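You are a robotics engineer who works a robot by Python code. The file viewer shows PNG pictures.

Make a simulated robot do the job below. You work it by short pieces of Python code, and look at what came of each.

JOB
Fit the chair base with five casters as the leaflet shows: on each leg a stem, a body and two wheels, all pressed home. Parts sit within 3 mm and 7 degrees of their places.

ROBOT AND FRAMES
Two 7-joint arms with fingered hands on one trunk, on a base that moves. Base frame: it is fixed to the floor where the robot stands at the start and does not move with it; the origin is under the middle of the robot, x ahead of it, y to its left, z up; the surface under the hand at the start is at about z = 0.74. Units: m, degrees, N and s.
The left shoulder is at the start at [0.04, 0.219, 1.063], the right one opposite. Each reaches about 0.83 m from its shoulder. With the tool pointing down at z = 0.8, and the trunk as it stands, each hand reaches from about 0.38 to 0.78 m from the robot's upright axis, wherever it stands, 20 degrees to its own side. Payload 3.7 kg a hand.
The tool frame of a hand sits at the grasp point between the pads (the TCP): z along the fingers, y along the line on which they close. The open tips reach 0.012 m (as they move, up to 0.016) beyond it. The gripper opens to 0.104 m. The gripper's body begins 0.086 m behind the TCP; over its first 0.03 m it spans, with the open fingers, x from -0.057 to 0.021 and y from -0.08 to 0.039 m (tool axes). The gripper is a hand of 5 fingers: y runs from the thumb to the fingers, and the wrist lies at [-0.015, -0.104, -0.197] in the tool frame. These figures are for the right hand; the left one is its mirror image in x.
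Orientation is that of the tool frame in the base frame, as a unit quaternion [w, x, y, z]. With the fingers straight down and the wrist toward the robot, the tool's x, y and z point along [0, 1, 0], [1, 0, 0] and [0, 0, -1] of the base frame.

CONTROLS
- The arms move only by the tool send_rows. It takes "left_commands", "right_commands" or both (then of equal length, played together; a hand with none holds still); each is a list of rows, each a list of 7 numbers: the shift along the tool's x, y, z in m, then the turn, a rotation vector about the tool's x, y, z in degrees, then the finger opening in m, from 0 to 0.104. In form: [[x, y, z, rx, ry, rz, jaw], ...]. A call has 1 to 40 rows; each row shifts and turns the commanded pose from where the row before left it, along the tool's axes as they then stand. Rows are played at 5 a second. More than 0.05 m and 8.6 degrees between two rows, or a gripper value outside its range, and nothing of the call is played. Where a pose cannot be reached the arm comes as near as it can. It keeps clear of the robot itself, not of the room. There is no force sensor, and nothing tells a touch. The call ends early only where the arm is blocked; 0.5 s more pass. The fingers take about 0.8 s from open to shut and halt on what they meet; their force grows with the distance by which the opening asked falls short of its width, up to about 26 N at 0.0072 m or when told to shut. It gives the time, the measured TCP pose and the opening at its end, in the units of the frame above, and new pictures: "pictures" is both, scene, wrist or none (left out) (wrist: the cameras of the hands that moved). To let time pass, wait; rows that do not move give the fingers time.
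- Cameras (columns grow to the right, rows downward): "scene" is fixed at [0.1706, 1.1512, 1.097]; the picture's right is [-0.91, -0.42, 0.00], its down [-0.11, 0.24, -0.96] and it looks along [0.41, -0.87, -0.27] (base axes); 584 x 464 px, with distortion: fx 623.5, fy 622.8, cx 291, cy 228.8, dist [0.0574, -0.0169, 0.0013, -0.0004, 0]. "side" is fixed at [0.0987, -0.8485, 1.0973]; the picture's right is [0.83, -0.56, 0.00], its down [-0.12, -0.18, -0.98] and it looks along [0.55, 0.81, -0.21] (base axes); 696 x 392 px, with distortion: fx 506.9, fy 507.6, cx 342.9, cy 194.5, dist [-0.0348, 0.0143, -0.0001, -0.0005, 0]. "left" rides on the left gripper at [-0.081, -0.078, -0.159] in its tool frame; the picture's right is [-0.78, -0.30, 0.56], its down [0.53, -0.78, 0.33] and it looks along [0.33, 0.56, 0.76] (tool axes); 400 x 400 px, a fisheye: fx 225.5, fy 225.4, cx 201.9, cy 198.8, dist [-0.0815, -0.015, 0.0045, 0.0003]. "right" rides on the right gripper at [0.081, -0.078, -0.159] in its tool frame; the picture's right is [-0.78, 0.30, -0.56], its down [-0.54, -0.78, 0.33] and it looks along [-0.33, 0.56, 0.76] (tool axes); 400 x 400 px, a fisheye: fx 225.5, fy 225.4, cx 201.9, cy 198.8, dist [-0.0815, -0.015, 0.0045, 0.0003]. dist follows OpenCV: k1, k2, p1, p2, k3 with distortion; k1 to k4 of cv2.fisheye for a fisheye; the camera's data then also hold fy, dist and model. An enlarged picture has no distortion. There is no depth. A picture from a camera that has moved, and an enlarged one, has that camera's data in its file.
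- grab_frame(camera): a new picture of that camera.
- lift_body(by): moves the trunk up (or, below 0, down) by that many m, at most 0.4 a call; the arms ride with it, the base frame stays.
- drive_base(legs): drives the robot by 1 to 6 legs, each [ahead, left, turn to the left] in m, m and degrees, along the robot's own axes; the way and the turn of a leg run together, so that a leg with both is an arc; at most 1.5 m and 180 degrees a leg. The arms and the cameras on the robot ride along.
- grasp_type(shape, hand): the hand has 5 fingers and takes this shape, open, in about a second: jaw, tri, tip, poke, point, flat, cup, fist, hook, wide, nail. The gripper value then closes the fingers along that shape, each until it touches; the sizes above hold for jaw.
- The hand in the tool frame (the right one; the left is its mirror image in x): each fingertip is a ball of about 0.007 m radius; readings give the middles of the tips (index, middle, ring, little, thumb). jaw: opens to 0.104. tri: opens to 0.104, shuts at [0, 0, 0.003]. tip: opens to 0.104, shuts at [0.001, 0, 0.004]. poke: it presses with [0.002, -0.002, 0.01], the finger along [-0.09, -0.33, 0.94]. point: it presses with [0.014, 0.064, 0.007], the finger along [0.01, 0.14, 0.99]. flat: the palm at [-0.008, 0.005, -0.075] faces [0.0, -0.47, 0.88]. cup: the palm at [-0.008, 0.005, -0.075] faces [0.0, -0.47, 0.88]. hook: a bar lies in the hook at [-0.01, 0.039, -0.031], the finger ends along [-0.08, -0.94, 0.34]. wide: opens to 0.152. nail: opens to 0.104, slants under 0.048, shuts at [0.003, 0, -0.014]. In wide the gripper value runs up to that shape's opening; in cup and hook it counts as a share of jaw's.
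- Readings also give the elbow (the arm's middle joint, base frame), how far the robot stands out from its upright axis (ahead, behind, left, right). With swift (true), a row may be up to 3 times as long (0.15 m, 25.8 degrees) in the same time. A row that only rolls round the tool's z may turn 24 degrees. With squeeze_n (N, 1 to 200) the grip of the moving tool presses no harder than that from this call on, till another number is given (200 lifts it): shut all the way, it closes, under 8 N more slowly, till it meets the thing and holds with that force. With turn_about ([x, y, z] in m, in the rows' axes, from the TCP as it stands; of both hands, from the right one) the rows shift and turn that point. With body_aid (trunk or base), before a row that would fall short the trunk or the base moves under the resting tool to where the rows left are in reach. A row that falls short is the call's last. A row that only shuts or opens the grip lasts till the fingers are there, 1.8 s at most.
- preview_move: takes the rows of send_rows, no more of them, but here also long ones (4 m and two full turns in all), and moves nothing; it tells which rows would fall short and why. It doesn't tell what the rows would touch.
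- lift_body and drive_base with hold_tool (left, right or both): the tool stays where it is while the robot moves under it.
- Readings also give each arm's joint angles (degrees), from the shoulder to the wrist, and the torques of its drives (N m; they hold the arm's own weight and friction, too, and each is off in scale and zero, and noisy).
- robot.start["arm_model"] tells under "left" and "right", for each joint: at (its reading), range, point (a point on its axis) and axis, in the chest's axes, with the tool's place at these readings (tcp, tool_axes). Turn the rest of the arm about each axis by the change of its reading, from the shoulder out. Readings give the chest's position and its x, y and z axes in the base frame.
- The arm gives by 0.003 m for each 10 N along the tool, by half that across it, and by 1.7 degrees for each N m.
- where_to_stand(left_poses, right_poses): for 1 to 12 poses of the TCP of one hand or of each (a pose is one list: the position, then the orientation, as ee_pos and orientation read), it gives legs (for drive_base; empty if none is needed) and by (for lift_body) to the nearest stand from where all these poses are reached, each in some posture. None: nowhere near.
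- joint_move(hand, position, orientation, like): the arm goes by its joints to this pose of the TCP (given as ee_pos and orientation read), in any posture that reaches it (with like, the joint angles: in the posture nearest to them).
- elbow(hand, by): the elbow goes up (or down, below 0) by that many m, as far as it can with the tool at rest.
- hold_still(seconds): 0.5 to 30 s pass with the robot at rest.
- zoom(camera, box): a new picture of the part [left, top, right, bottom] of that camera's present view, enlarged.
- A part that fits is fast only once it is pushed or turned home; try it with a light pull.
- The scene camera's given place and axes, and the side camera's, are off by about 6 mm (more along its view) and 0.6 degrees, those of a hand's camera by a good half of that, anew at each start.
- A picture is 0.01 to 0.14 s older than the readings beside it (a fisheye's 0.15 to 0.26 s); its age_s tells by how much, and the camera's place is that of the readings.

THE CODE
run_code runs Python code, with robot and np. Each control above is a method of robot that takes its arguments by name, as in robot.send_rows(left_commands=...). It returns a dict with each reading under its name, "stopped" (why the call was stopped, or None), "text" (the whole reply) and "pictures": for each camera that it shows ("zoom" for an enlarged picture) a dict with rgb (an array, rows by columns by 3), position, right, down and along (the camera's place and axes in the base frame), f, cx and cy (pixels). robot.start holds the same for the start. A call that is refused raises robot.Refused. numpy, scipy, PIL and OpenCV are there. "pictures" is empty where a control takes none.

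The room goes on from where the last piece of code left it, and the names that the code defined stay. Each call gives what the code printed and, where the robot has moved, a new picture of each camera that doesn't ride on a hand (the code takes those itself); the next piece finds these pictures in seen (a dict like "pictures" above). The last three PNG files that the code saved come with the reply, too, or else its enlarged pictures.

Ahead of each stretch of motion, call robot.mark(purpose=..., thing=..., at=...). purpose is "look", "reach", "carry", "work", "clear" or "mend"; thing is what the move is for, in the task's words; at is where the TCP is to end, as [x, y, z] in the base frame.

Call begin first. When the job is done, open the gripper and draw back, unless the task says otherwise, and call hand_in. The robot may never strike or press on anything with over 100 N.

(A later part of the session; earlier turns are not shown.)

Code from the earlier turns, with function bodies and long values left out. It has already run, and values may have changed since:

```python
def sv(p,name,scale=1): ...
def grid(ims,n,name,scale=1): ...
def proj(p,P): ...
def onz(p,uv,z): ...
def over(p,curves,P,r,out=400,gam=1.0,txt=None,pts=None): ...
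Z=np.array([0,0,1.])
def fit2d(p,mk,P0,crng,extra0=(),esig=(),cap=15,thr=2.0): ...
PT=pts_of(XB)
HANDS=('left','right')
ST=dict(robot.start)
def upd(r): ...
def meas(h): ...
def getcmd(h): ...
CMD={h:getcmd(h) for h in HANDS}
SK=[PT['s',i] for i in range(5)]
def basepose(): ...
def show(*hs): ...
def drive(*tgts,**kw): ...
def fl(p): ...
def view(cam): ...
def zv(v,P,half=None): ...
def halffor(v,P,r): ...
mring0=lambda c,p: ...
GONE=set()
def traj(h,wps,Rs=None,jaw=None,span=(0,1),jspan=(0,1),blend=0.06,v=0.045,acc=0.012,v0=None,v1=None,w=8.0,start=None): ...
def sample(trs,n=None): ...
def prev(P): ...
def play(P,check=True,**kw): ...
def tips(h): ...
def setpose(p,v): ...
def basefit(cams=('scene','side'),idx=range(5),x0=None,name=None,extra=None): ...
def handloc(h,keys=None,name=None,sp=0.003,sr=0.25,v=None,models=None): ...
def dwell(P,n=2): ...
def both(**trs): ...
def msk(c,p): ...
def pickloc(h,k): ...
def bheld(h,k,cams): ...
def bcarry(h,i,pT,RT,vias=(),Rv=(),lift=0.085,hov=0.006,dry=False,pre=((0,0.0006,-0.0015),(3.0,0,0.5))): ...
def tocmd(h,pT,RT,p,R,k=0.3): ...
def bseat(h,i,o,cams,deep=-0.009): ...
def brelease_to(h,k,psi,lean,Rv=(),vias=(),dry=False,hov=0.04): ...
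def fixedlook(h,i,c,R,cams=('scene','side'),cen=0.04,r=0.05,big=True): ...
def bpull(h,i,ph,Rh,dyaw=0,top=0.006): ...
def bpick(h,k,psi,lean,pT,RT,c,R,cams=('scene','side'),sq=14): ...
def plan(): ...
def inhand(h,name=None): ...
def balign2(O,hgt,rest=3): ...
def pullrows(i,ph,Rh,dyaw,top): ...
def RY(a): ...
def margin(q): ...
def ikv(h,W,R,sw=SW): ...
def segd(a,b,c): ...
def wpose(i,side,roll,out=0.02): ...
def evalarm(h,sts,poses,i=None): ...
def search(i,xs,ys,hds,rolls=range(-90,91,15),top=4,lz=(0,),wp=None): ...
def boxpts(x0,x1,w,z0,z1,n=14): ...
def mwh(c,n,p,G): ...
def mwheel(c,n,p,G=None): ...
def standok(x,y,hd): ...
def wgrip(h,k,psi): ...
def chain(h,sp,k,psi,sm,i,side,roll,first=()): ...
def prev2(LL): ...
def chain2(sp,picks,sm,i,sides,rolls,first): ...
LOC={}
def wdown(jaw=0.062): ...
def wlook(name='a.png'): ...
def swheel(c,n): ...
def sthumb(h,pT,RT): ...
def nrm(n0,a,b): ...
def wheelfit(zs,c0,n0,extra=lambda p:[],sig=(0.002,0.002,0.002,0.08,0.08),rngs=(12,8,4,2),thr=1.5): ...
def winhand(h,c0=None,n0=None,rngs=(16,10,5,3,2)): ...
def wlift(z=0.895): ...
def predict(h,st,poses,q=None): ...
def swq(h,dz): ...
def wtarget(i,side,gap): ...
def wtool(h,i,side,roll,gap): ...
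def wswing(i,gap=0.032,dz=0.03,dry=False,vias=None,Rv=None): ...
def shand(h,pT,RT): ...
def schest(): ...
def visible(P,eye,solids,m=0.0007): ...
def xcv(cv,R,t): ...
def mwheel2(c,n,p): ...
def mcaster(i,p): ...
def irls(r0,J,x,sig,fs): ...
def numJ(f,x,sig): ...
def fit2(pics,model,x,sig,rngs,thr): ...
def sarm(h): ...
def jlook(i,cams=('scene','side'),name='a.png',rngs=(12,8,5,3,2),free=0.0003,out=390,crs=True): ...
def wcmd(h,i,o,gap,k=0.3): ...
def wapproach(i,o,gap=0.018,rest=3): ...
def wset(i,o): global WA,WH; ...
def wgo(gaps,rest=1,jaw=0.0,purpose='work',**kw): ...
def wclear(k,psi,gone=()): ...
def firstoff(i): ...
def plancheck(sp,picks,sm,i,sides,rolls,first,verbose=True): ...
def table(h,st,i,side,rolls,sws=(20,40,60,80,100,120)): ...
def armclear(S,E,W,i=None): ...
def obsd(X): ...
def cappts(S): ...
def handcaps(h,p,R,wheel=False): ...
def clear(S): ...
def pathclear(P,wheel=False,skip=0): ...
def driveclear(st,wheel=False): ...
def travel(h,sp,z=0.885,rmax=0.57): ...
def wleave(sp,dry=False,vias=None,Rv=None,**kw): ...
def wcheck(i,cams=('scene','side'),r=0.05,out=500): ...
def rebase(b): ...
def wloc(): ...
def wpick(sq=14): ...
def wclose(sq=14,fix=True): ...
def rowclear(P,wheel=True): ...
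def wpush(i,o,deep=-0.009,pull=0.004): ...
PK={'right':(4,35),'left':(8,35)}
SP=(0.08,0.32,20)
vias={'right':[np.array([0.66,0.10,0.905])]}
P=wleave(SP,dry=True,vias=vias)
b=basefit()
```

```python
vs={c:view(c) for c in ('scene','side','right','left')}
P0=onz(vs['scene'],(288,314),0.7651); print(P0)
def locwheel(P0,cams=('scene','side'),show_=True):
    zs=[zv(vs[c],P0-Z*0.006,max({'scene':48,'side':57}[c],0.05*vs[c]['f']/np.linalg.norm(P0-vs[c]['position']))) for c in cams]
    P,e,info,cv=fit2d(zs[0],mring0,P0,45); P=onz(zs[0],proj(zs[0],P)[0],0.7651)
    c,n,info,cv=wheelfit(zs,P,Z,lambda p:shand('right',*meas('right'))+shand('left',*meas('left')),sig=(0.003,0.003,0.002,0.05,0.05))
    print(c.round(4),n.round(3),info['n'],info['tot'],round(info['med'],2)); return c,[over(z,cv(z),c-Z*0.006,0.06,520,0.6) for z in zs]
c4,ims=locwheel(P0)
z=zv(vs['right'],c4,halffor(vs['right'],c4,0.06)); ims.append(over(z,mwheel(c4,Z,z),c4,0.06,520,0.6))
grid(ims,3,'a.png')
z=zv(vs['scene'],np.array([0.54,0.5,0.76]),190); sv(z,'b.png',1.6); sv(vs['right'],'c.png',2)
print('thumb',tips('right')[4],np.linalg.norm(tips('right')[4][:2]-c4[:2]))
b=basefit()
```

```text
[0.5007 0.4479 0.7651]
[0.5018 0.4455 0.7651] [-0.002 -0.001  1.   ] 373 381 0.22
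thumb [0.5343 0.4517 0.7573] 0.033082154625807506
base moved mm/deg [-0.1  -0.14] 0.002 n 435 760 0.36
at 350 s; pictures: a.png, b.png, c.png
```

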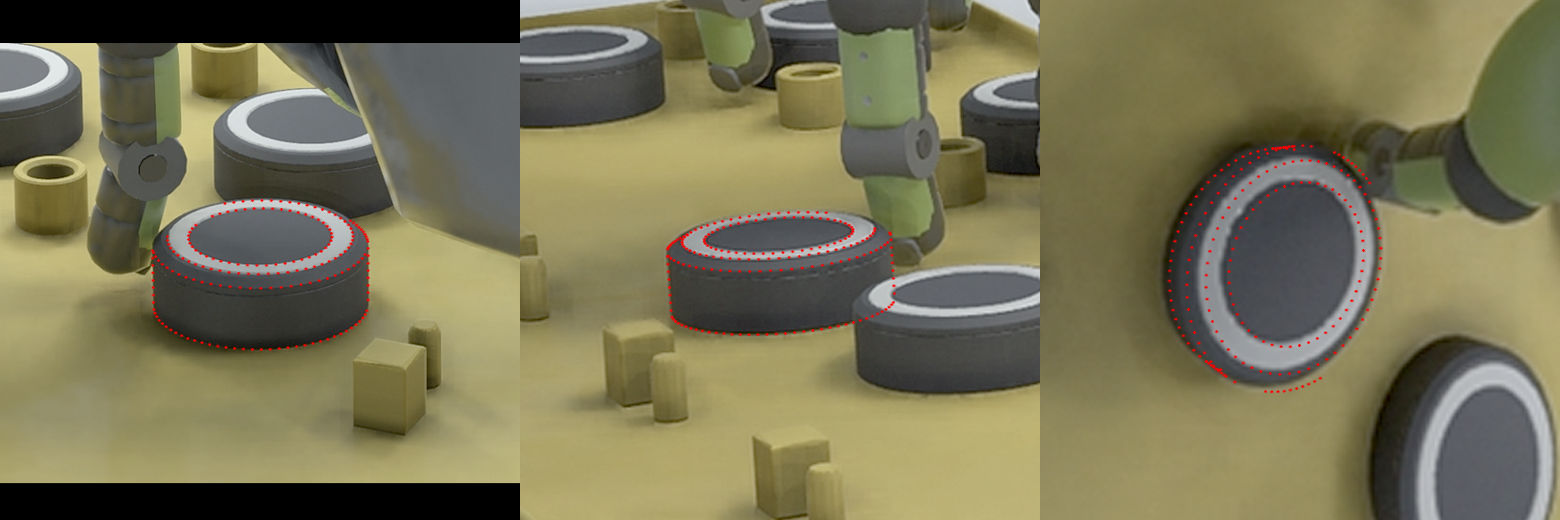

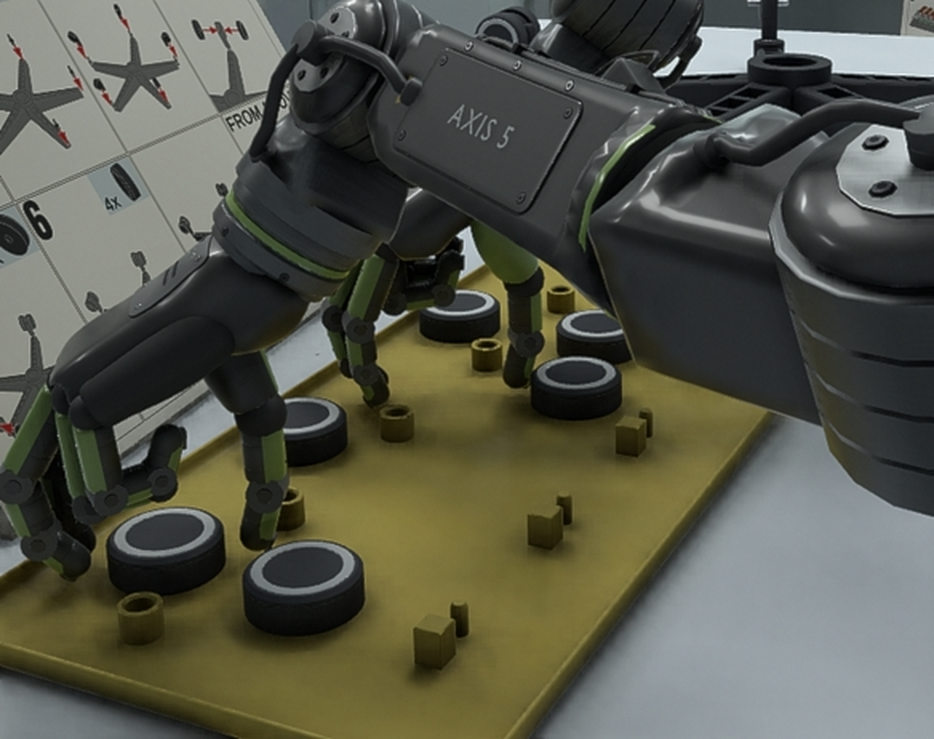

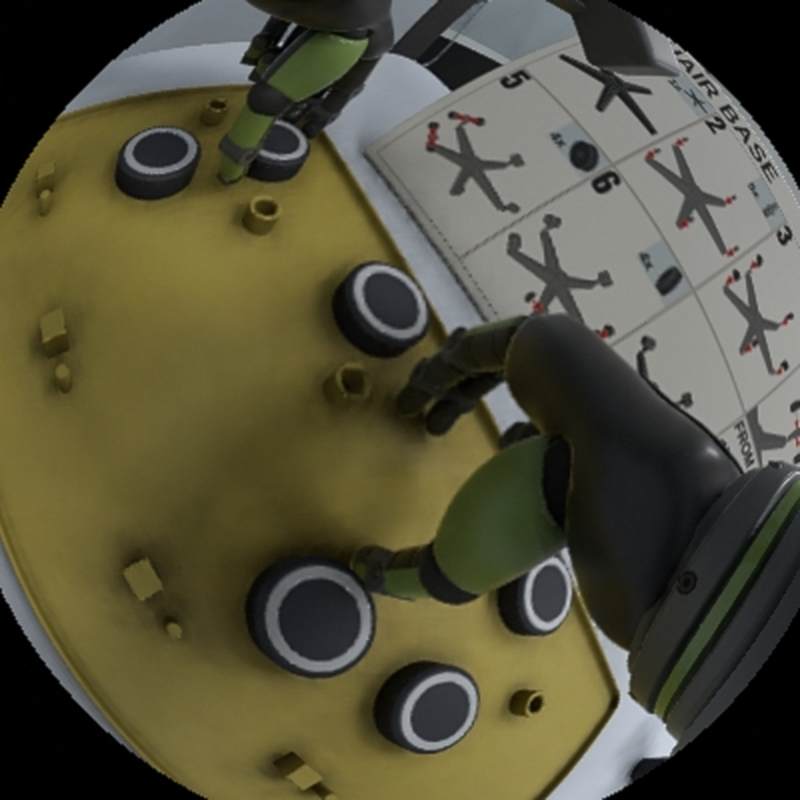

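```python
PT['w',4]=c4*[1,1,0]+[0,0,0.7651]; print([(ps,int(1000*wclear(4,ps))) for ps in range(-10,51,5)])
PK['right']=(4,25); h='right'
pg,Rg=tocmd(h,*LOC[h],*wgrip(h,*PK[h])); p0=CMD[h][0]
robot.mark(purpose='mend',thing='wheel',at=fl(pg))
P=dwell(sample({h:traj(h,[p0+[0.002,0.001,0.032],pg+Z*0.032,pg+Z*0.02],Rg,0.062,span=(0.25,0.8),blend=0.012,acc=0.008)}),3); print(np.array([p for p,_,_ in P[h]]).round(3)); play(P); show(h)
def wsee(h):
    """locate the hand by the other wheels, then its own wheel in that view"""
    k=PK[h][0]; keys=[('w',j) for j in range(10) if ('w',j) not in GONE and j!=k]+[('t',j) for j in range(5)]
    vl,pT,RT=handloc(h,keys); P0=PT['w',k]; z=zv(vl,P0,halffor(vl,P0,0.04)); setpose(z,vl)
    P,e,info,cv=fit2d(z,mring0,P0,45); P=onz(z,proj(z,P)[0],0.7651); LOC[h]=(pT,RT)
    ok=info['n']>0.6*info['tot'] and info['med']<0.6 and info['sc']>0.5
    print(h,'wheel',k,'seen' if ok else 'NOT SEEN',((P-P0)*1000).round(1),info['n'],info['tot'],round(info['med'],2),round(info['sc'],2),'hand off',((pT-wgrip(h,*PK[h])[0])*1000).round(1))
    if ok: PT['w',k]=P
    return ok,over(z,cv,P0,0.04,400,0.6)
ok,im=wsee('right'); grid([im],1,'a.png')
```

```text
[(-10, 7), (-5, 7), (0, 8), (5, 10), (10, 13), (15, 16), (20, 20), (25, 24), (30, 22), (35, 20), (40, 19), (45, 18), (50, 18)]
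[[0.568 0.474 0.767]
 [0.569 0.475 0.781]
 [0.555 0.469 0.791]
 [0.532 0.459 0.792]
 [0.513 0.451 0.792]
 [0.502 0.446 0.786]
 [0.502 0.446 0.78 ]
 [0.502 0.446 0.78 ]
 [0.502 0.446 0.78 ]
 [0.502 0.446 0.78 ]]
NOTE ["right joints allow a turn about the tool's z of: [290.0, -50.0]"]
right p [0.5028 0.4459 0.7798] p-cmd mm [ 1.1  0.  -0. ] rot [-0.03  0.31  0.2 ] gap 0.0605 q [99.4, 19.4, -117.6, 116.1, -132.4, 69.4, -74.2] elb [0.5074, 0.1408, 1.1086]
t 353.1 base [ 0.0817  0.3146 19.6708] [0.0825, 0.3168, 19.7] chest z 1.0681 out [0.67, 0.396, 0.444, 0.376]
loc right [-0.1 -0.2  0.6] [ 0.01 -0.   -0.  ] rms 0.0 2
right wheel 4 seen [0.  0.1 0. ] 120 120 0.42 0.86 hand off [ 0.9  2.2 20.4]
at 353 s; pictures: scene, side, a.png
```

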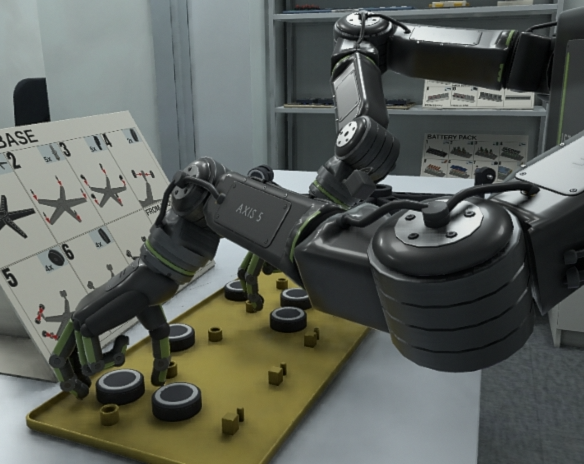

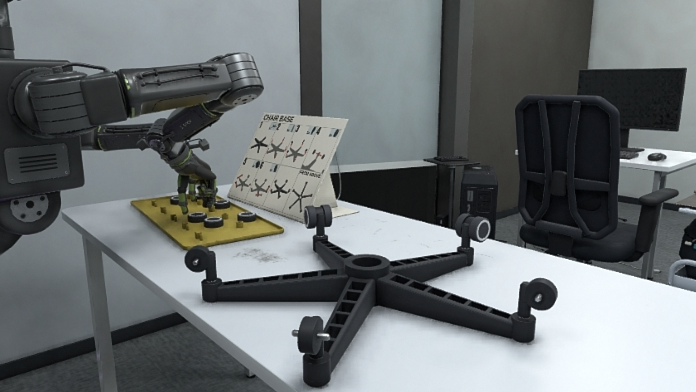

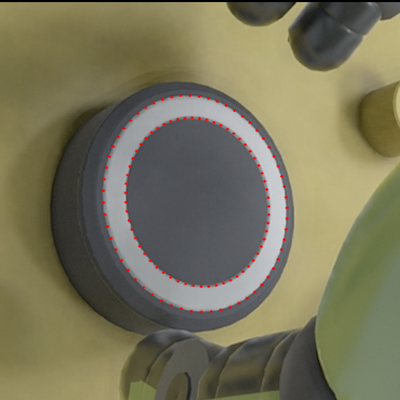

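```python
def wsink(hs):
    P={}
    for h in hs:
        pg,Rg=tocmd(h,*LOC[h],*wgrip(h,*PK[h]),k=0.8); p0=CMD[h][0]; pg=pg-Z*0.0007
        P[h]=[(np.r_[(p0+(pg-p0)*a)[:2],p0[2]+(pg-p0)[2]*b_],Rg,0.062) for a,b_ in ((0.7,0.25),(1,0.6),(1,0.88),(1,1))]
    robot.mark(purpose='reach',thing='wheel',at=fl(pg)); play(dwell(P,2)); show()
wsink(['right']); wlook()
```

```text
NOTE ["right joints allow a turn about the tool's z of: [290.0, -60.0]"]
left p [0.5906 0.6751 0.76  ] p-cmd mm [-0.3 -1.4  1.6] rot [-0.02  0.2   0.18] gap 0.0617 q [65.0, 31.5, -72.5, 86.2, 34.1, -77.8, 69.3] elb [0.2359, 0.764, 0.9572]
right p [0.5017 0.4438 0.7579] p-cmd mm [ 0.6  0.  -0.8] rot [ 0.06  0.07 -0.08] gap 0.0605 q [96.5, 19.1, -119.3, 115.6, -136.6, 69.5, -71.8] elb [0.5068, 0.1424, 1.0922]
t 354.4 base [ 0.0817  0.3145 19.6708] [0.0825, 0.3168, 19.7] chest z 1.0681 out [0.67, 0.396, 0.444, 0.375]
loc left [-0.9 -0.6 -0.1] [ 0.01 -0.08 -0.05] rms 0.01 3
left off from plan [-0.7 -0.2  0.6] tool frame [-0.9  0.1 -4.3] [[-0.0093, 0.038, 0.0037], [0.0094, 0.0379, 0.0027], [0.0253, -0.0073, -0.0548], [0.0363, -0.0085, -0.0621], [0.0005, -0.0385, 0.0025]]
loc right [ 0.4 -0.   1.3] [-0.   -0.06 -0.  ] rms 0.0 3
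right off from plan [ 0.4 -1.7 -1.2] tool frame [ 0.5  0.6 -6.5] [[0.0088, 0.0381, 0.0043], [-0.0071, 0.038, 0.0028], [-0.0252, -0.0077, -0.0549], [-0.037, -0.0079, -0.0621], [0.0, -0.0394, 0.0028]]
at 354 s; pictures: scene, side, a.png
```

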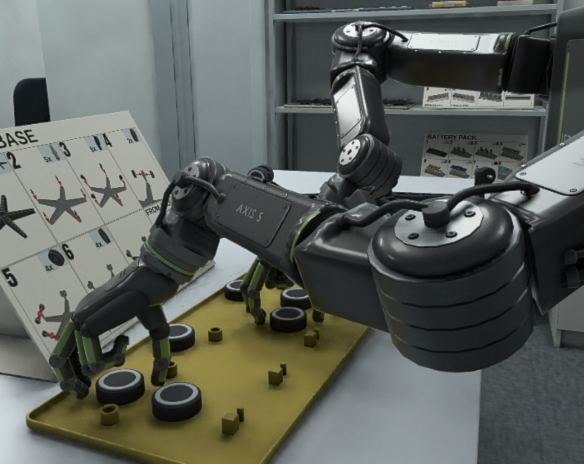

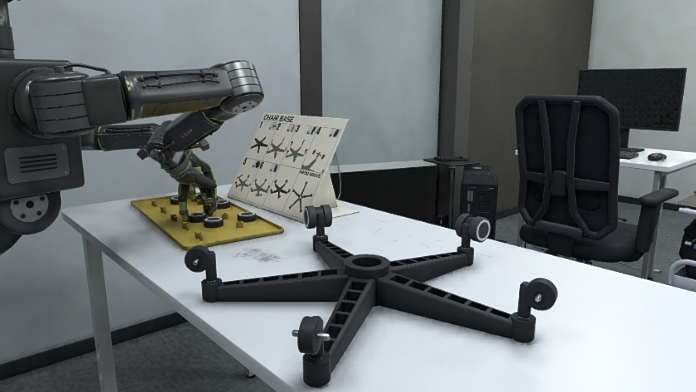

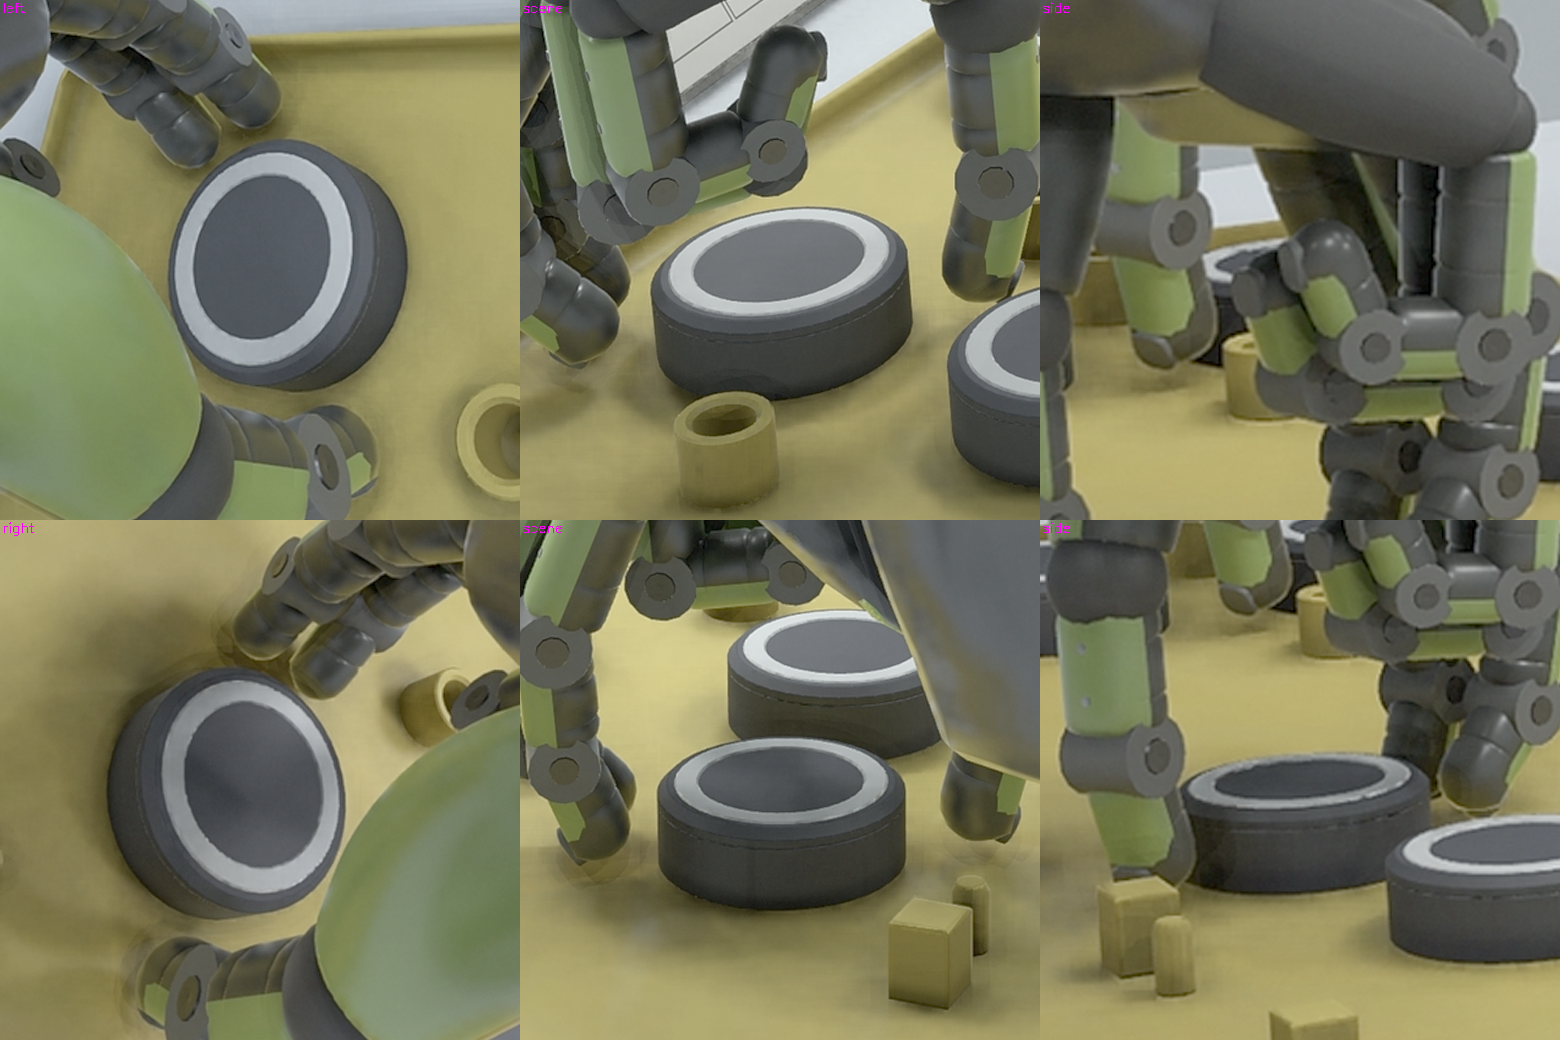

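```python
wclose()
SD={'left':-1,'right':1}; RL={'left':-8,'right':8}; SM=(-0.02,0.2,-32)
def wlift(z=0.895,rmax=0.55):
    T={}; bp=basepose()
    for h in HANDS:
        p0=CMD[h][0]; d=p0[:2]-bp[:2]; L=np.linalg.norm(d); p=np.r_[bp[:2]+d*min(1,rmax/L),z]
        T[h]=(0,traj(h,[p0+Z*0.07,p] if L>rmax+0.005 else [p],acc=0.01,v0=0.004,blend=0.04))
    play(dwell(both(**T),1)); show(); grid([winhand(h) for h in HANDS],2,'b.png')
robot.mark(purpose='carry',thing='wheel',at=fl(wtool('right',0,1,8,0.03)[0]))
wlift()
if driveclear(SM,True)>0.015: drive(SM); show()
P=wswing(0,gap=0.028,dz=0.010,dry=True); print(len(P['left']),prev(P)); pathclear(P,True); rc=rowclear(P)
for h in HANDS: predict(h,tuple(basepose()),[(p,R) for p,R,_ in P[h][3::6]])
```

```text
NOTE ["left joints allow a turn about the tool's z of: [110.0, -90.0]", "right joints allow a turn about the tool's z of: [290.0, -60.0]"]
left p [0.5906 0.6752 0.7599] p-cmd mm [-0.3 -1.3  1.5] rot [-0.02  0.2   0.18] gap 0.0425 q [65.0, 31.5, -72.5, 86.2, 34.1, -77.8, 69.3] elb [0.2344, 0.7654, 0.9553]
right p [0.5017 0.4438 0.7582] p-cmd mm [ 0.6  0.  -0.5] rot [ 0.06  0.07 -0.08] gap 0.0431 q [96.6, 19.1, -119.3, 115.6, -136.5, 69.5, -71.8] elb [0.5024, 0.1421, 1.0931]
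t 355.9 base [ 0.0817  0.3146 19.6708] [0.0825, 0.3168, 19.7] chest z 1.0681 out [0.664, 0.396, 0.444, 0.375]
left wheel in hand [-0.59 -1.03 -4.34] normal [ 0.012  0.001 -1.   ] 158 159 0.2 sd [0.05 0.14 0.23 0.27 0.19] [[-0.0089, 0.028, 0.0038], [0.0089, 0.0264, 0.0034], [-0.0001, -0.0304, 0.0035]]
right wheel in hand [ 0.53 -0.29 -6.38] normal [-0.002  0.009 -1.   ] 140 163 0.27 sd [0.17 0.06 0.28 0.24 0.28] [[0.009, 0.0283, 0.0042], [-0.009, 0.0277, 0.0038], [-0.0003, -0.0301, 0.0029]]
NOTE ["left joints allow a turn about the tool's z of: [200.0, -130.0]", "right joints allow a turn about the tool's z of: [70.0, -60.0]"]
left p [0.5301 0.6322 0.8947] p-cmd mm [ 0.1 -1.  -0.3] rot [0.03 0.04 0.18] gap 0.0419 q [74.9, 34.8, -65.7, 107.4, 44.5, -101.0, 73.9] elb [0.2366, 0.7816, 1.0026]
right p [0.5013 0.4425 0.8955] p-cmd mm [ 0.2 -1.3  0.5] rot [ 0.06  0.07 -0.17] gap 0.0421 q [113.4, 23.3, -108.7, 119.4, -114.1, 73.1, -82.6] elb [0.4887, 0.1129, 1.1765]
t 358.0 base [ 0.0816  0.3167 19.6708] [0.0825, 0.3168, 19.7] chest z 1.0656 out [0.591, 0.397, 0.458, 0.393]
left wheel in hand [-0.9  -1.32 -4.56] normal [ 0.017 -0.004 -1.   ] 158 160 0.2 sd [0.05 0.14 0.23 0.27 0.2 ] [[-0.0093, 0.0267, 0.0039], [0.008, 0.0269, 0.0025], [0.0007, -0.0317, 0.0033]]
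right wheel in hand [ 0.83 -0.34 -6.34] normal [-0.005  0.017 -1.   ] 134 161 0.27 sd [0.17 0.06 0.28 0.26 0.28] [[0.0099, 0.0274, 0.0044], [-0.0085, 0.0278, 0.004], [-0.0003, -0.0301, 0.0029]]
left drive: leaflet/caster/leg/table mm [146.  74. 134. 140.] end [ -0.02    0.2   -31.999]
right drive: leaflet/caster/leg/table mm [214.  44. 102. 140.] end [ -0.02    0.2   -31.999]
left p [0.5043 0.0427 0.8947] p-cmd mm [-0.3  0.4  0.3] rot [0.02 0.06 0.02] gap 0.0416 q [75.0, 34.8, -65.6, 107.4, 44.6, -101.0, 73.8] elb [0.4409, 0.3623, 1.0046]
right p [ 0.3388 -0.055   0.8955] p-cmd mm [ 0.9 -1.2  0.6] rot [-0.    0.21 -0.06] gap 0.0416 q [113.3, 23.3, -108.7, 119.4, -114.1, 73.0, -82.6] elb [0.072, -0.2463, 1.1778]
t 360.8 base [ -0.0223   0.1951 -31.8973] [-0.0259, 0.1986, -31.9] chest z 1.0645 out [0.591, 0.397, 0.458, 0.393]
21 ['every row is in reach']
left leaflet/caster/leg/table mm [285.  13.  34.  22.]
right leaflet/caster/leg/table mm [504.  11.  32.  30.]
{'left': [103, 107, 111, 104, 98, 92, 87, 82, 77, 71, 63, 55, 46, 36, 27, 17, 13, 13, 13, 13, 13], 'right': [39, 37, 34, 32, 31, 30, 30, 29, 29, 28, 27, 26, 24, 22, 20, 16, 11, 11, 11, 11, 11]}
left q [  70.   32.  -56.  101.   60. -106.   89.] err 0.0 elb [0.432 0.352 0.982] wrist [0.436 0.084 1.103] clear 0.17 margin 9.0
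left q [  57.   32.  -41.   97.   81. -103.  113.] err 0.0 elb [0.412 0.371 0.927] wrist [0.491 0.122 1.062] clear 0.115 margin 12.0
left q [ 33.  32. -30.  99.  92. -84. 131.] err 0.0 elb [0.351 0.407 0.846] wrist [0.484 0.163 0.939] clear 0.034 margin 31.0
right q [ 108.   33. -105.  112.  -97.   69.  -80.] err 0.0 elb [ 0.036 -0.284  1.144] wrist [ 0.257 -0.096  1.098] clear 0.218 margin 32.0
right q [  96.   46. -100.  103.  -72.   62.  -72.] err 0.0 elb [-0.018 -0.316  1.085] wrist [ 0.253 -0.209  1.053] clear 0.22 margin 41.0
right q [ 78.  53. -97. 101. -49.  47. -63.] err 0.0 elb [-0.064 -0.323  1.021] wrist [ 0.212 -0.256  0.946] clear 0.158 margin 43.0
at 361 s; pictures: scene, side, b.png
```

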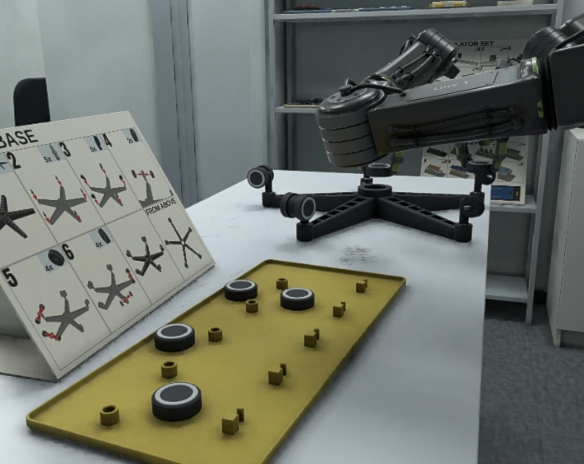

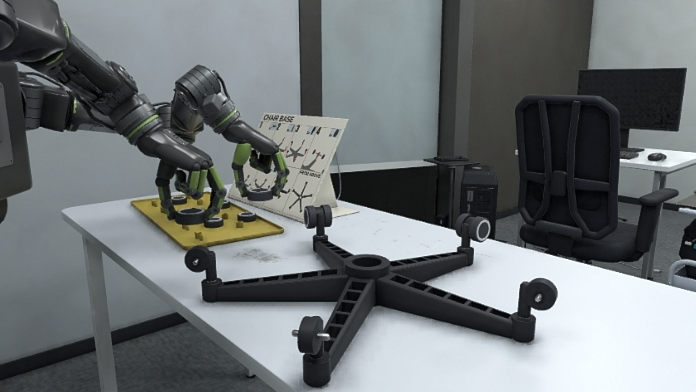

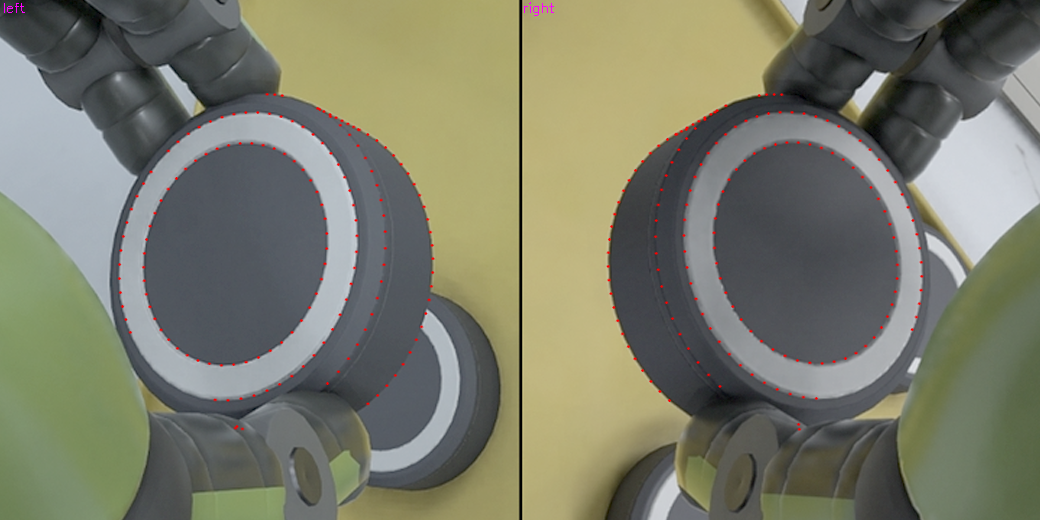

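```python
for dz in (0.1,0.14):
    predict('left',tuple(basepose()),[(p,R) for p,R,_ in P['left'][3::6]]+[wtool('left',0,-1,-8,-0.005)],swq('left',dz))
```

```text
swivel 71.0 -> 96.0 [ 99.  38. -96. 107.  59. -84.  87.]
left q [ 95.  38. -90. 101.  78. -85.  97.] err 0.0 elb [0.442 0.377 1.088] wrist [0.436 0.084 1.103] clear 0.247 margin 30.0
left q [ 83.  44. -81.  97. 102. -77. 113.] err 0.0 elb [0.439 0.41  1.041] wrist [0.491 0.122 1.062] clear 0.218 margin 38.0
left q [ 63.  49. -77.  99. 120. -55. 122.] err 0.0 elb [0.416 0.447 0.969] wrist [0.484 0.163 0.939] clear 0.146 margin 44.0
left q [ 62.  43. -79.  97. 117. -51. 125.] err 0.0 elb [0.419 0.419 0.957] wrist [0.464 0.131 0.92 ] clear 0.133 margin 47.0
swivel 71.0 -> 106.0 [ 109.   36. -108.  107.   64.  -77.   91.]
left q [ 104.   38. -102.  101.   83.  -77.   98.] err 0.0 elb [0.437 0.376 1.127] wrist [0.436 0.084 1.103] clear 0.247 margin 38.0
left q [ 93.  45. -95.  97. 109. -70. 111.] err 0.0 elb [0.439 0.411 1.077] wrist [0.491 0.122 1.062] clear 0.218 margin 45.0
left q [ 73.  50. -90.  99. 129. -49. 117.] err 0.0 elb [0.426 0.444 1.001] wrist [0.484 0.163 0.939] clear 0.146 margin 35.0
left q [ 72.  44. -92.  97. 126. -45. 120.] err 0.0 elb [0.43  0.414 0.99 ] wrist [0.464 0.131 0.92 ] clear 0.133 margin 38.0
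at 361 s; pictures: none, as the robot has not moved
```

```python
upd(robot.elbow(hand='left',by=0.10)); CMD['left']=getcmd('left')
P=wswing(0,gap=0.028,dz=0.010,dry=True); print(prev(P))
wswing(0,gap=0.028,dz=0.010); [winhand(h) for h in HANDS]; o=jlook(0)
```

```text
['every row is in reach']
NOTE ["left joints allow a turn about the tool's z of: [360.0, -90.0]", "right joints allow a turn about the tool's z of: [360.0, -50.0]"]
left p [ 0.3706 -0.0071  0.8265] p-cmd mm [-0.9 -1.3  0.4] rot [-0.12  0.21 -0.09] gap 0.0411 q [61.0, 47.6, -75.5, 97.9, 118.6, -55.0, 122.7] elb [0.416, 0.4427, 0.962]
right p [ 0.3185 -0.0894  0.8281] p-cmd mm [-0.6 -2.2  1. ] rot [-0.1  -0.17  0.14] gap 0.0415 q [75.9, 53.0, -95.4, 100.7, -50.4, 46.3, -63.1] elb [-0.063, -0.3207, 1.0156]
t 366.4 base [ -0.0228   0.1954 -31.8845] [-0.0258, 0.1985, -31.9] chest z 1.0665 out [0.504, 0.396, 0.513, 0.529]
left wheel in hand [-1.16 -1.41 -4.44] normal [ 0.009 -0.008 -1.   ] 155 160 0.32 sd [0.26 0.15 0.11 0.26 0.34] [[-0.0093, 0.0267, 0.0039], [0.0096, 0.0261, 0.0044], [0.0001, -0.0313, 0.0029]]
right wheel in hand [ 0.86 -0.93 -6.34] normal [ 0.026  0.007 -1.   ] 152 158 0.33 sd [0.05 0.31 0.13 0.25 0.37] [[0.0087, 0.0268, 0.0031], [-0.0077, 0.027, 0.0047], [0.0001, -0.03, 0.0033]]
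   coarse left left [ 0.  -0.2] 0.94 160
   coarse left right [0.8 0.3] 0.88 95
   coarse left c [-1.1 -4.5] 0.69 90
   coarse left c [-0.8 -4. ] 0.81 122
   coarse right right [ 0.  -0.2] 0.93 158
   coarse right left [ 6.4 -2.9] 0.76 104
   coarse right c [ 4.9 -6.4] 0.64 90
   coarse right c [ 4.4 -5.5] 0.76 122
   coarse scene left [ 3.6 -3.3] 0.87 128
   coarse scene right [-3.9 -4.9] 0.78 111
   coarse scene c [0. 0.] 0.83 103
   coarse side left [-2.6 -2.6] 0.62 77
   coarse side right [ 2.3 -6.9] 0.85 109
   coarse side c [-0.6  0.3] 0.71 164
   res mm [-0.1  0.1 -0.   0.1  0.2  0.  -0.  -0.2 -0.2 -0.  -0.2  0.3  0.2  0.1  0.1 -0.2  0.   0.1  0.2 -0.   0.1  0.   0.1  0.4  0.   0.1  0.4 -0.3]
left gap 24.06 mouth off (trail,up) [ 0.95 13.72] tilt [-0.4  0.2] hand corr [-2.3 -1.5  3.2] [-0.  -0.  -0.4] sd [0.13 0.14 0.07] in hand [-1.  -1.2 -4.3] [ 0.016 -0.012]
right gap 25.41 mouth off (trail,up) [ 0.26 13.7 ] tilt [-1.7  1.6] hand corr [3.3 2.2 5.4] [-0.   0.1  0.1] sd [0.05 0.17 0.08] in hand [ 0.8 -0.8 -6.2] [ 0.022 -0.008]
edges 1488 1611 0.43 caster shift [ 0.   -0.04 -0.08]
at 366 s; pictures: scene, side, a.png
```

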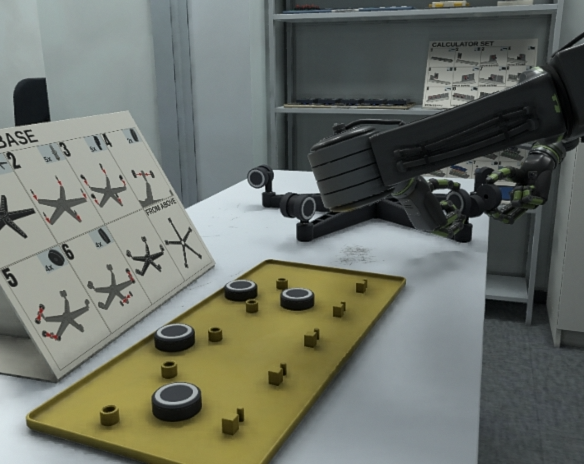

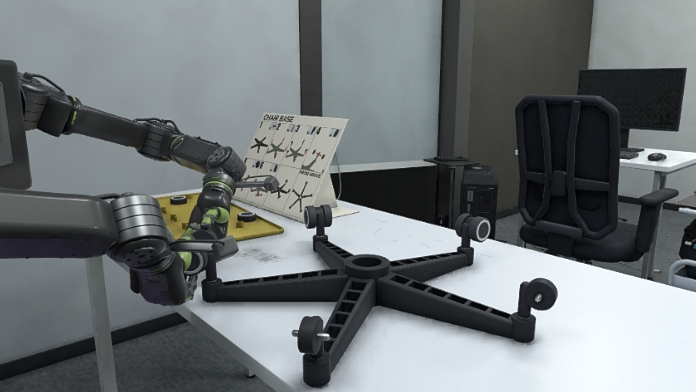

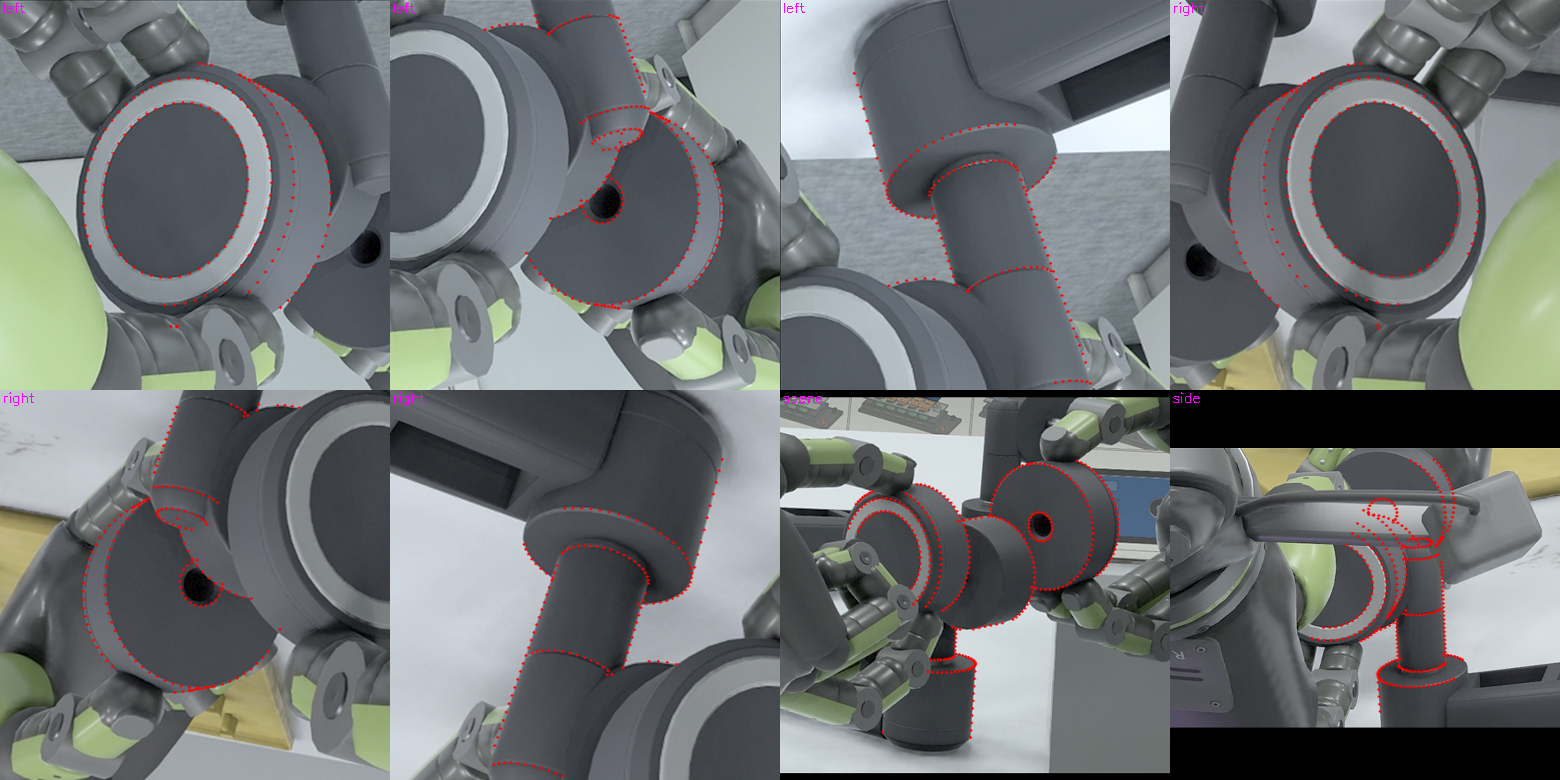

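```python
wapproach(0,o); o=jlook(0)
def fingerroom(i,o):
    for h in HANDS:
        p,R=wtool(h,i,SD[h],RL[h],0.0); T=np.array(ST[h+'_fingertips'])[[0,1]]-[0,0,0.003]; out=[]
        for t in T:
            for dy in (0,0.007):
                X=p+R@(t+[0,dy+0.002,0]); out.append(1000*(np.hypot(max(np.linalg.norm((X-SK[i])[:2])-0.0168,0),max(X[2]-SK[i][2],0))-0.007))
        print(h,'ball to socket boss, shut/open',np.round(out,1))
fingerroom(0,o)
```

```text
NOTE ["left joints allow a turn about the tool's z of: [360.0, -90.0]", "right joints allow a turn about the tool's z of: [360.0, -40.0]"]
left p [ 0.3677 -0.0128  0.8129] p-cmd mm [-0.4 -0.7  0.2] rot [-0.07  0.31  0.06] gap 0.0411 q [59.6, 46.4, -76.0, 97.2, 117.3, -53.0, 122.1] elb [0.4138, 0.4372, 0.9535]
right p [ 0.3217 -0.0828  0.8142] p-cmd mm [-0.8 -0.5  0.3] rot [ 0.16 -0.09 -0.11] gap 0.0416 q [74.1, 52.3, -96.7, 100.7, -48.9, 42.2, -64.7] elb [-0.06, -0.3201, 1.0065]
t 367.7 base [ -0.0228   0.1954 -31.8845] [-0.0258, 0.1985, -31.9] chest z 1.0664 out [0.502, 0.396, 0.508, 0.528]
   coarse left left [-0.6  0.2] 0.93 160
   coarse left right [1.4 1.1] 0.93 74
   coarse left c [-0.3 -3.7] 0.76 96
   coarse left c [-0.4 -3.4] 0.82 113
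   coarse right right [-0.2  0. ] 0.94 159
   coarse right left [ 4.9 -2. ] 0.82 77
   coarse right c [ 4.  -5.7] 0.67 93
   coarse right c [ 3.8 -5.3] 0.75 116
   coarse scene left [ 2.6 -2.6] 0.9 128
   coarse scene right [-3.3 -4.9] 0.74 97
   coarse scene c [ 0.  -0.3] 0.86 81
   coarse side left [-2.3 -2.6] 0.78 64
   coarse side right [ 1.7 -6.6] 0.72 108
   coarse side c [0. 0.] 0.7 151
   res mm [ 0.  -0.  -0.1 -0.  -0.   0.   0.2  0.1 -0.   0.1 -0.   0.1  0.2 -0.1 -0.2  0.  -0.  -0.1  0.1 -0.  -0.   0.3  0.   0.2  0.1  0.1 -0.  -0. ]
left gap 17.33 mouth off (trail,up) [0.81 0.73] tilt [-0.1 -0.4] hand corr [-1.8 -1.   2.7] [ 0.1  0.1 -0.5] sd [0.14 0.15 0.07] in hand [-0.3 -1.2 -4.4] [ 0.016 -0.005]
right gap 18.08 mouth off (trail,up) [0.16 0.97] tilt [ 0.1 -0.2] hand corr [2.7 2.6 5.2] [-0.1  0.1  0.1] sd [0.05 0.18 0.08] in hand [ 0.9 -0.9 -6.2] [ 0.021 -0.009]
edges 1370 1473 0.42 caster shift [ 0.   -0.13 -0.08]
left ball to socket boss, shut/open [ 5.4  2.6 18.7 17.2]
right ball to socket boss, shut/open [ 5.4  2.2 16.8 15.3]
at 368 s; pictures: scene, side, a.png
```

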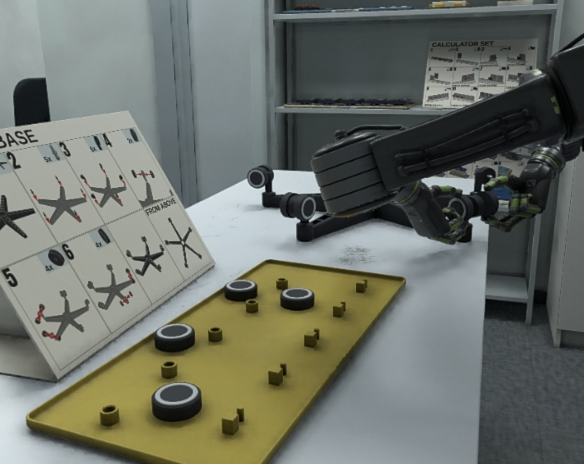

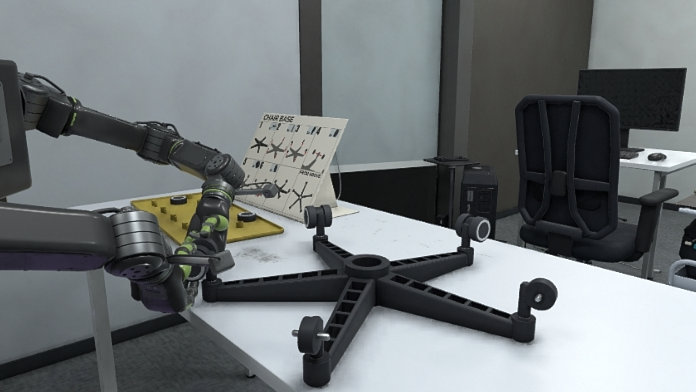

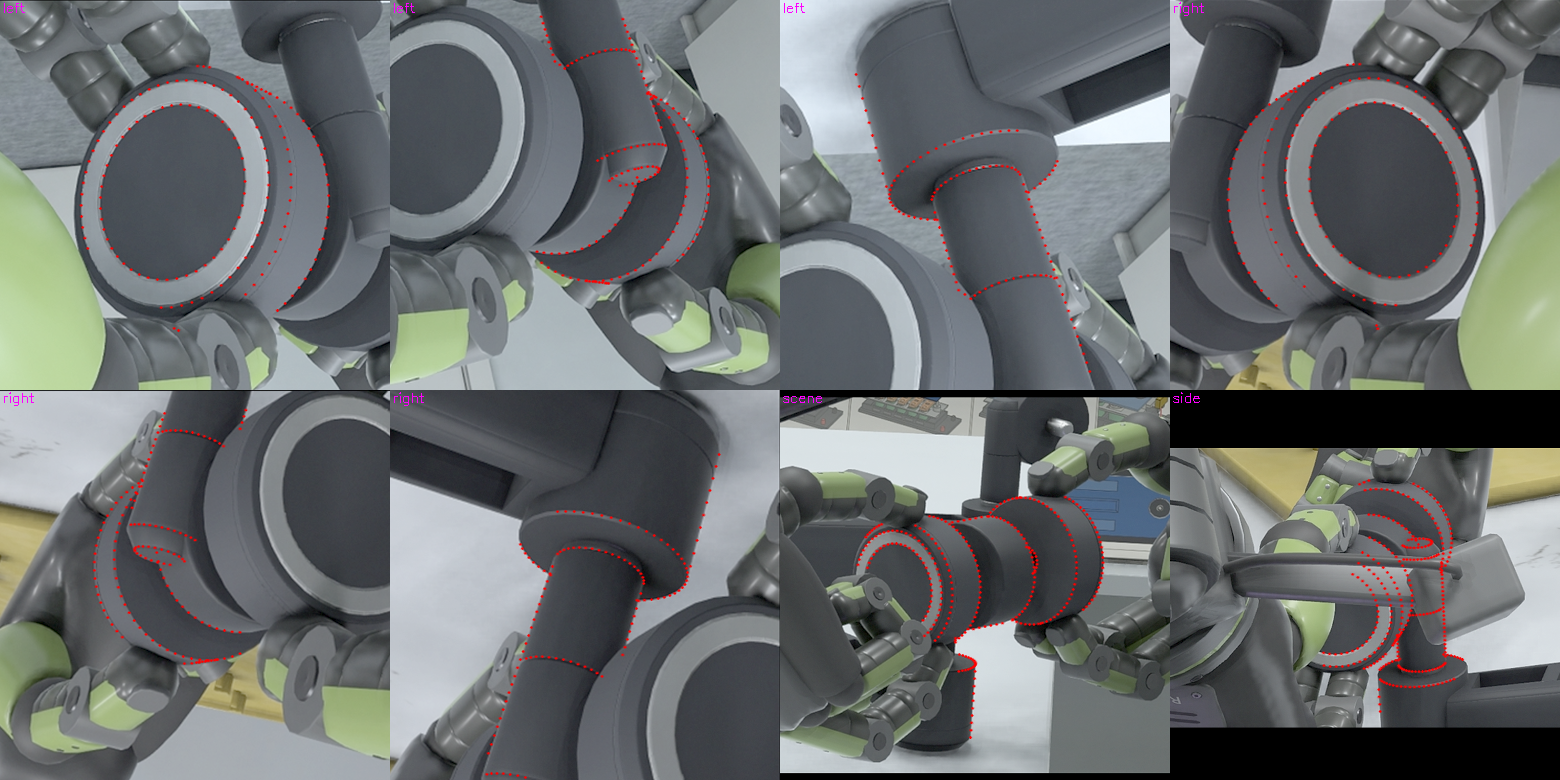

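```python
RL={'left':-15,'right':15}; fingerroom(0,o)
def wpush(i,o,deep=-0.009,pull=0.004,pre=()):
    wset(i,o); lag=wgo(list(pre)+[0.016,0.0135,0.0105,0.0075],0)
    if max(lag.values())>0.003: print('caught?'); return jlook(i)
    wgo([0.004,0.0005,-0.003,-0.006,deep],1)
    wgo([-0.004,0.0005,pull],3)
    return jlook(i,free=0.002)
o=wpush(0,o,deep=-0.008,pre=(0.017,))
```

```text
left ball to socket boss, shut/open [ 7.   5.6 22.1 21.1]
right ball to socket boss, shut/open [ 7.1  5.4 20.3 19.4]
NOTE ["left joints allow a turn about the tool's z of: [360.0, -90.0]", "right joints allow a turn about the tool's z of: [360.0, -40.0]"]
left lag 0.1 p-cmd [ 0.5 -0.2  0. ] force [-0.5  1.5 -0.3] gap 0.0411
right lag 0.4 p-cmd [-0.2 -0.3  0.5] force [ 3.   0.8 -2. ] gap 0.0416
NOTE ["left joints allow a turn about the tool's z of: [360.0, -90.0]", "right joints allow a turn about the tool's z of: [360.0, -40.0]"]
left lag 7.0 p-cmd [ 3.7  5.9 -0.8] force [ 7.2 16.3  3.3] gap 0.0419
right lag 7.5 p-cmd [-3.4 -6.7 -1.4] force [-13.  -12.9   1.9] gap 0.0428
NOTE ["left joints allow a turn about the tool's z of: [360.0, -90.0]", "right joints allow a turn about the tool's z of: [360.0, -40.0]"]
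left lag -2.8 p-cmd [-1.8 -2.2  0.1] force [-3.1 -7.4 -1.8] gap 0.0403
right lag -2.5 p-cmd [1.4 2.2 0.2] force [ 7.9  6.8 -6.1] gap 0.0414
   coarse left left [ 1.  -0.2] 0.9 156
   coarse left right [1.1 0.3] 0.91 40
   coarse left c [ 0.  -4.2] 0.73 88
   coarse left c [ 0. -4.] 0.83 108
   coarse right right [-0.8  0. ] 0.92 162
   coarse right left [ 4.  -4.3] 0.74 49
   coarse right c [ 3.1 -6.5] 0.61 86
   coarse right c [ 3.2 -6.1] 0.73 105
   coarse scene left [ 2.6 -3.6] 0.8 120
   coarse scene right [-4.2 -4.9] 0.86 76
   coarse scene c [-0.7  0. ] 0.71 47
   coarse side left [-1.2 -2. ] 0.78 33
   coarse side right [ 2.3 -6.9] 0.67 96
   coarse side c [0.6 0.3] 0.7 137
   res mm [ 0.   0.  -0.2  0.1  0.   0.  -0.  -0.   0.  -0.1  0.2  0.7  0.1 -0.1 -0.2 -0.1 -0.1  0.3  0.2 -0.2  0.2 -0.   0.   0.1  0.2  0.1 -0.1 -0.3]
left gap 0.78 mouth off (trail,up) [-0.19  0.06] tilt [-0.2  0.5] hand corr [-1.9 -0.7  3.4] [-0.2 -0.4 -0.4] sd [0.15 0.16 0.07] in hand [-1.  -1.2 -3.5] [ 0.011 -0.011]
right gap 0.44 mouth off (trail,up) [-0.07 -0.03] tilt [-0.4  1.1] hand corr [2.9 2.9 5.5] [-0.6 -0.2  0.3] sd [0.05 0.19 0.08] in hand [ 1.4 -1.  -5.8] [ 0.021 -0.02 ]
edges 1144 1248 0.4 caster shift [ 0.22 -0.52 -0.02]
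at 372 s; pictures: scene, side, a.png
```

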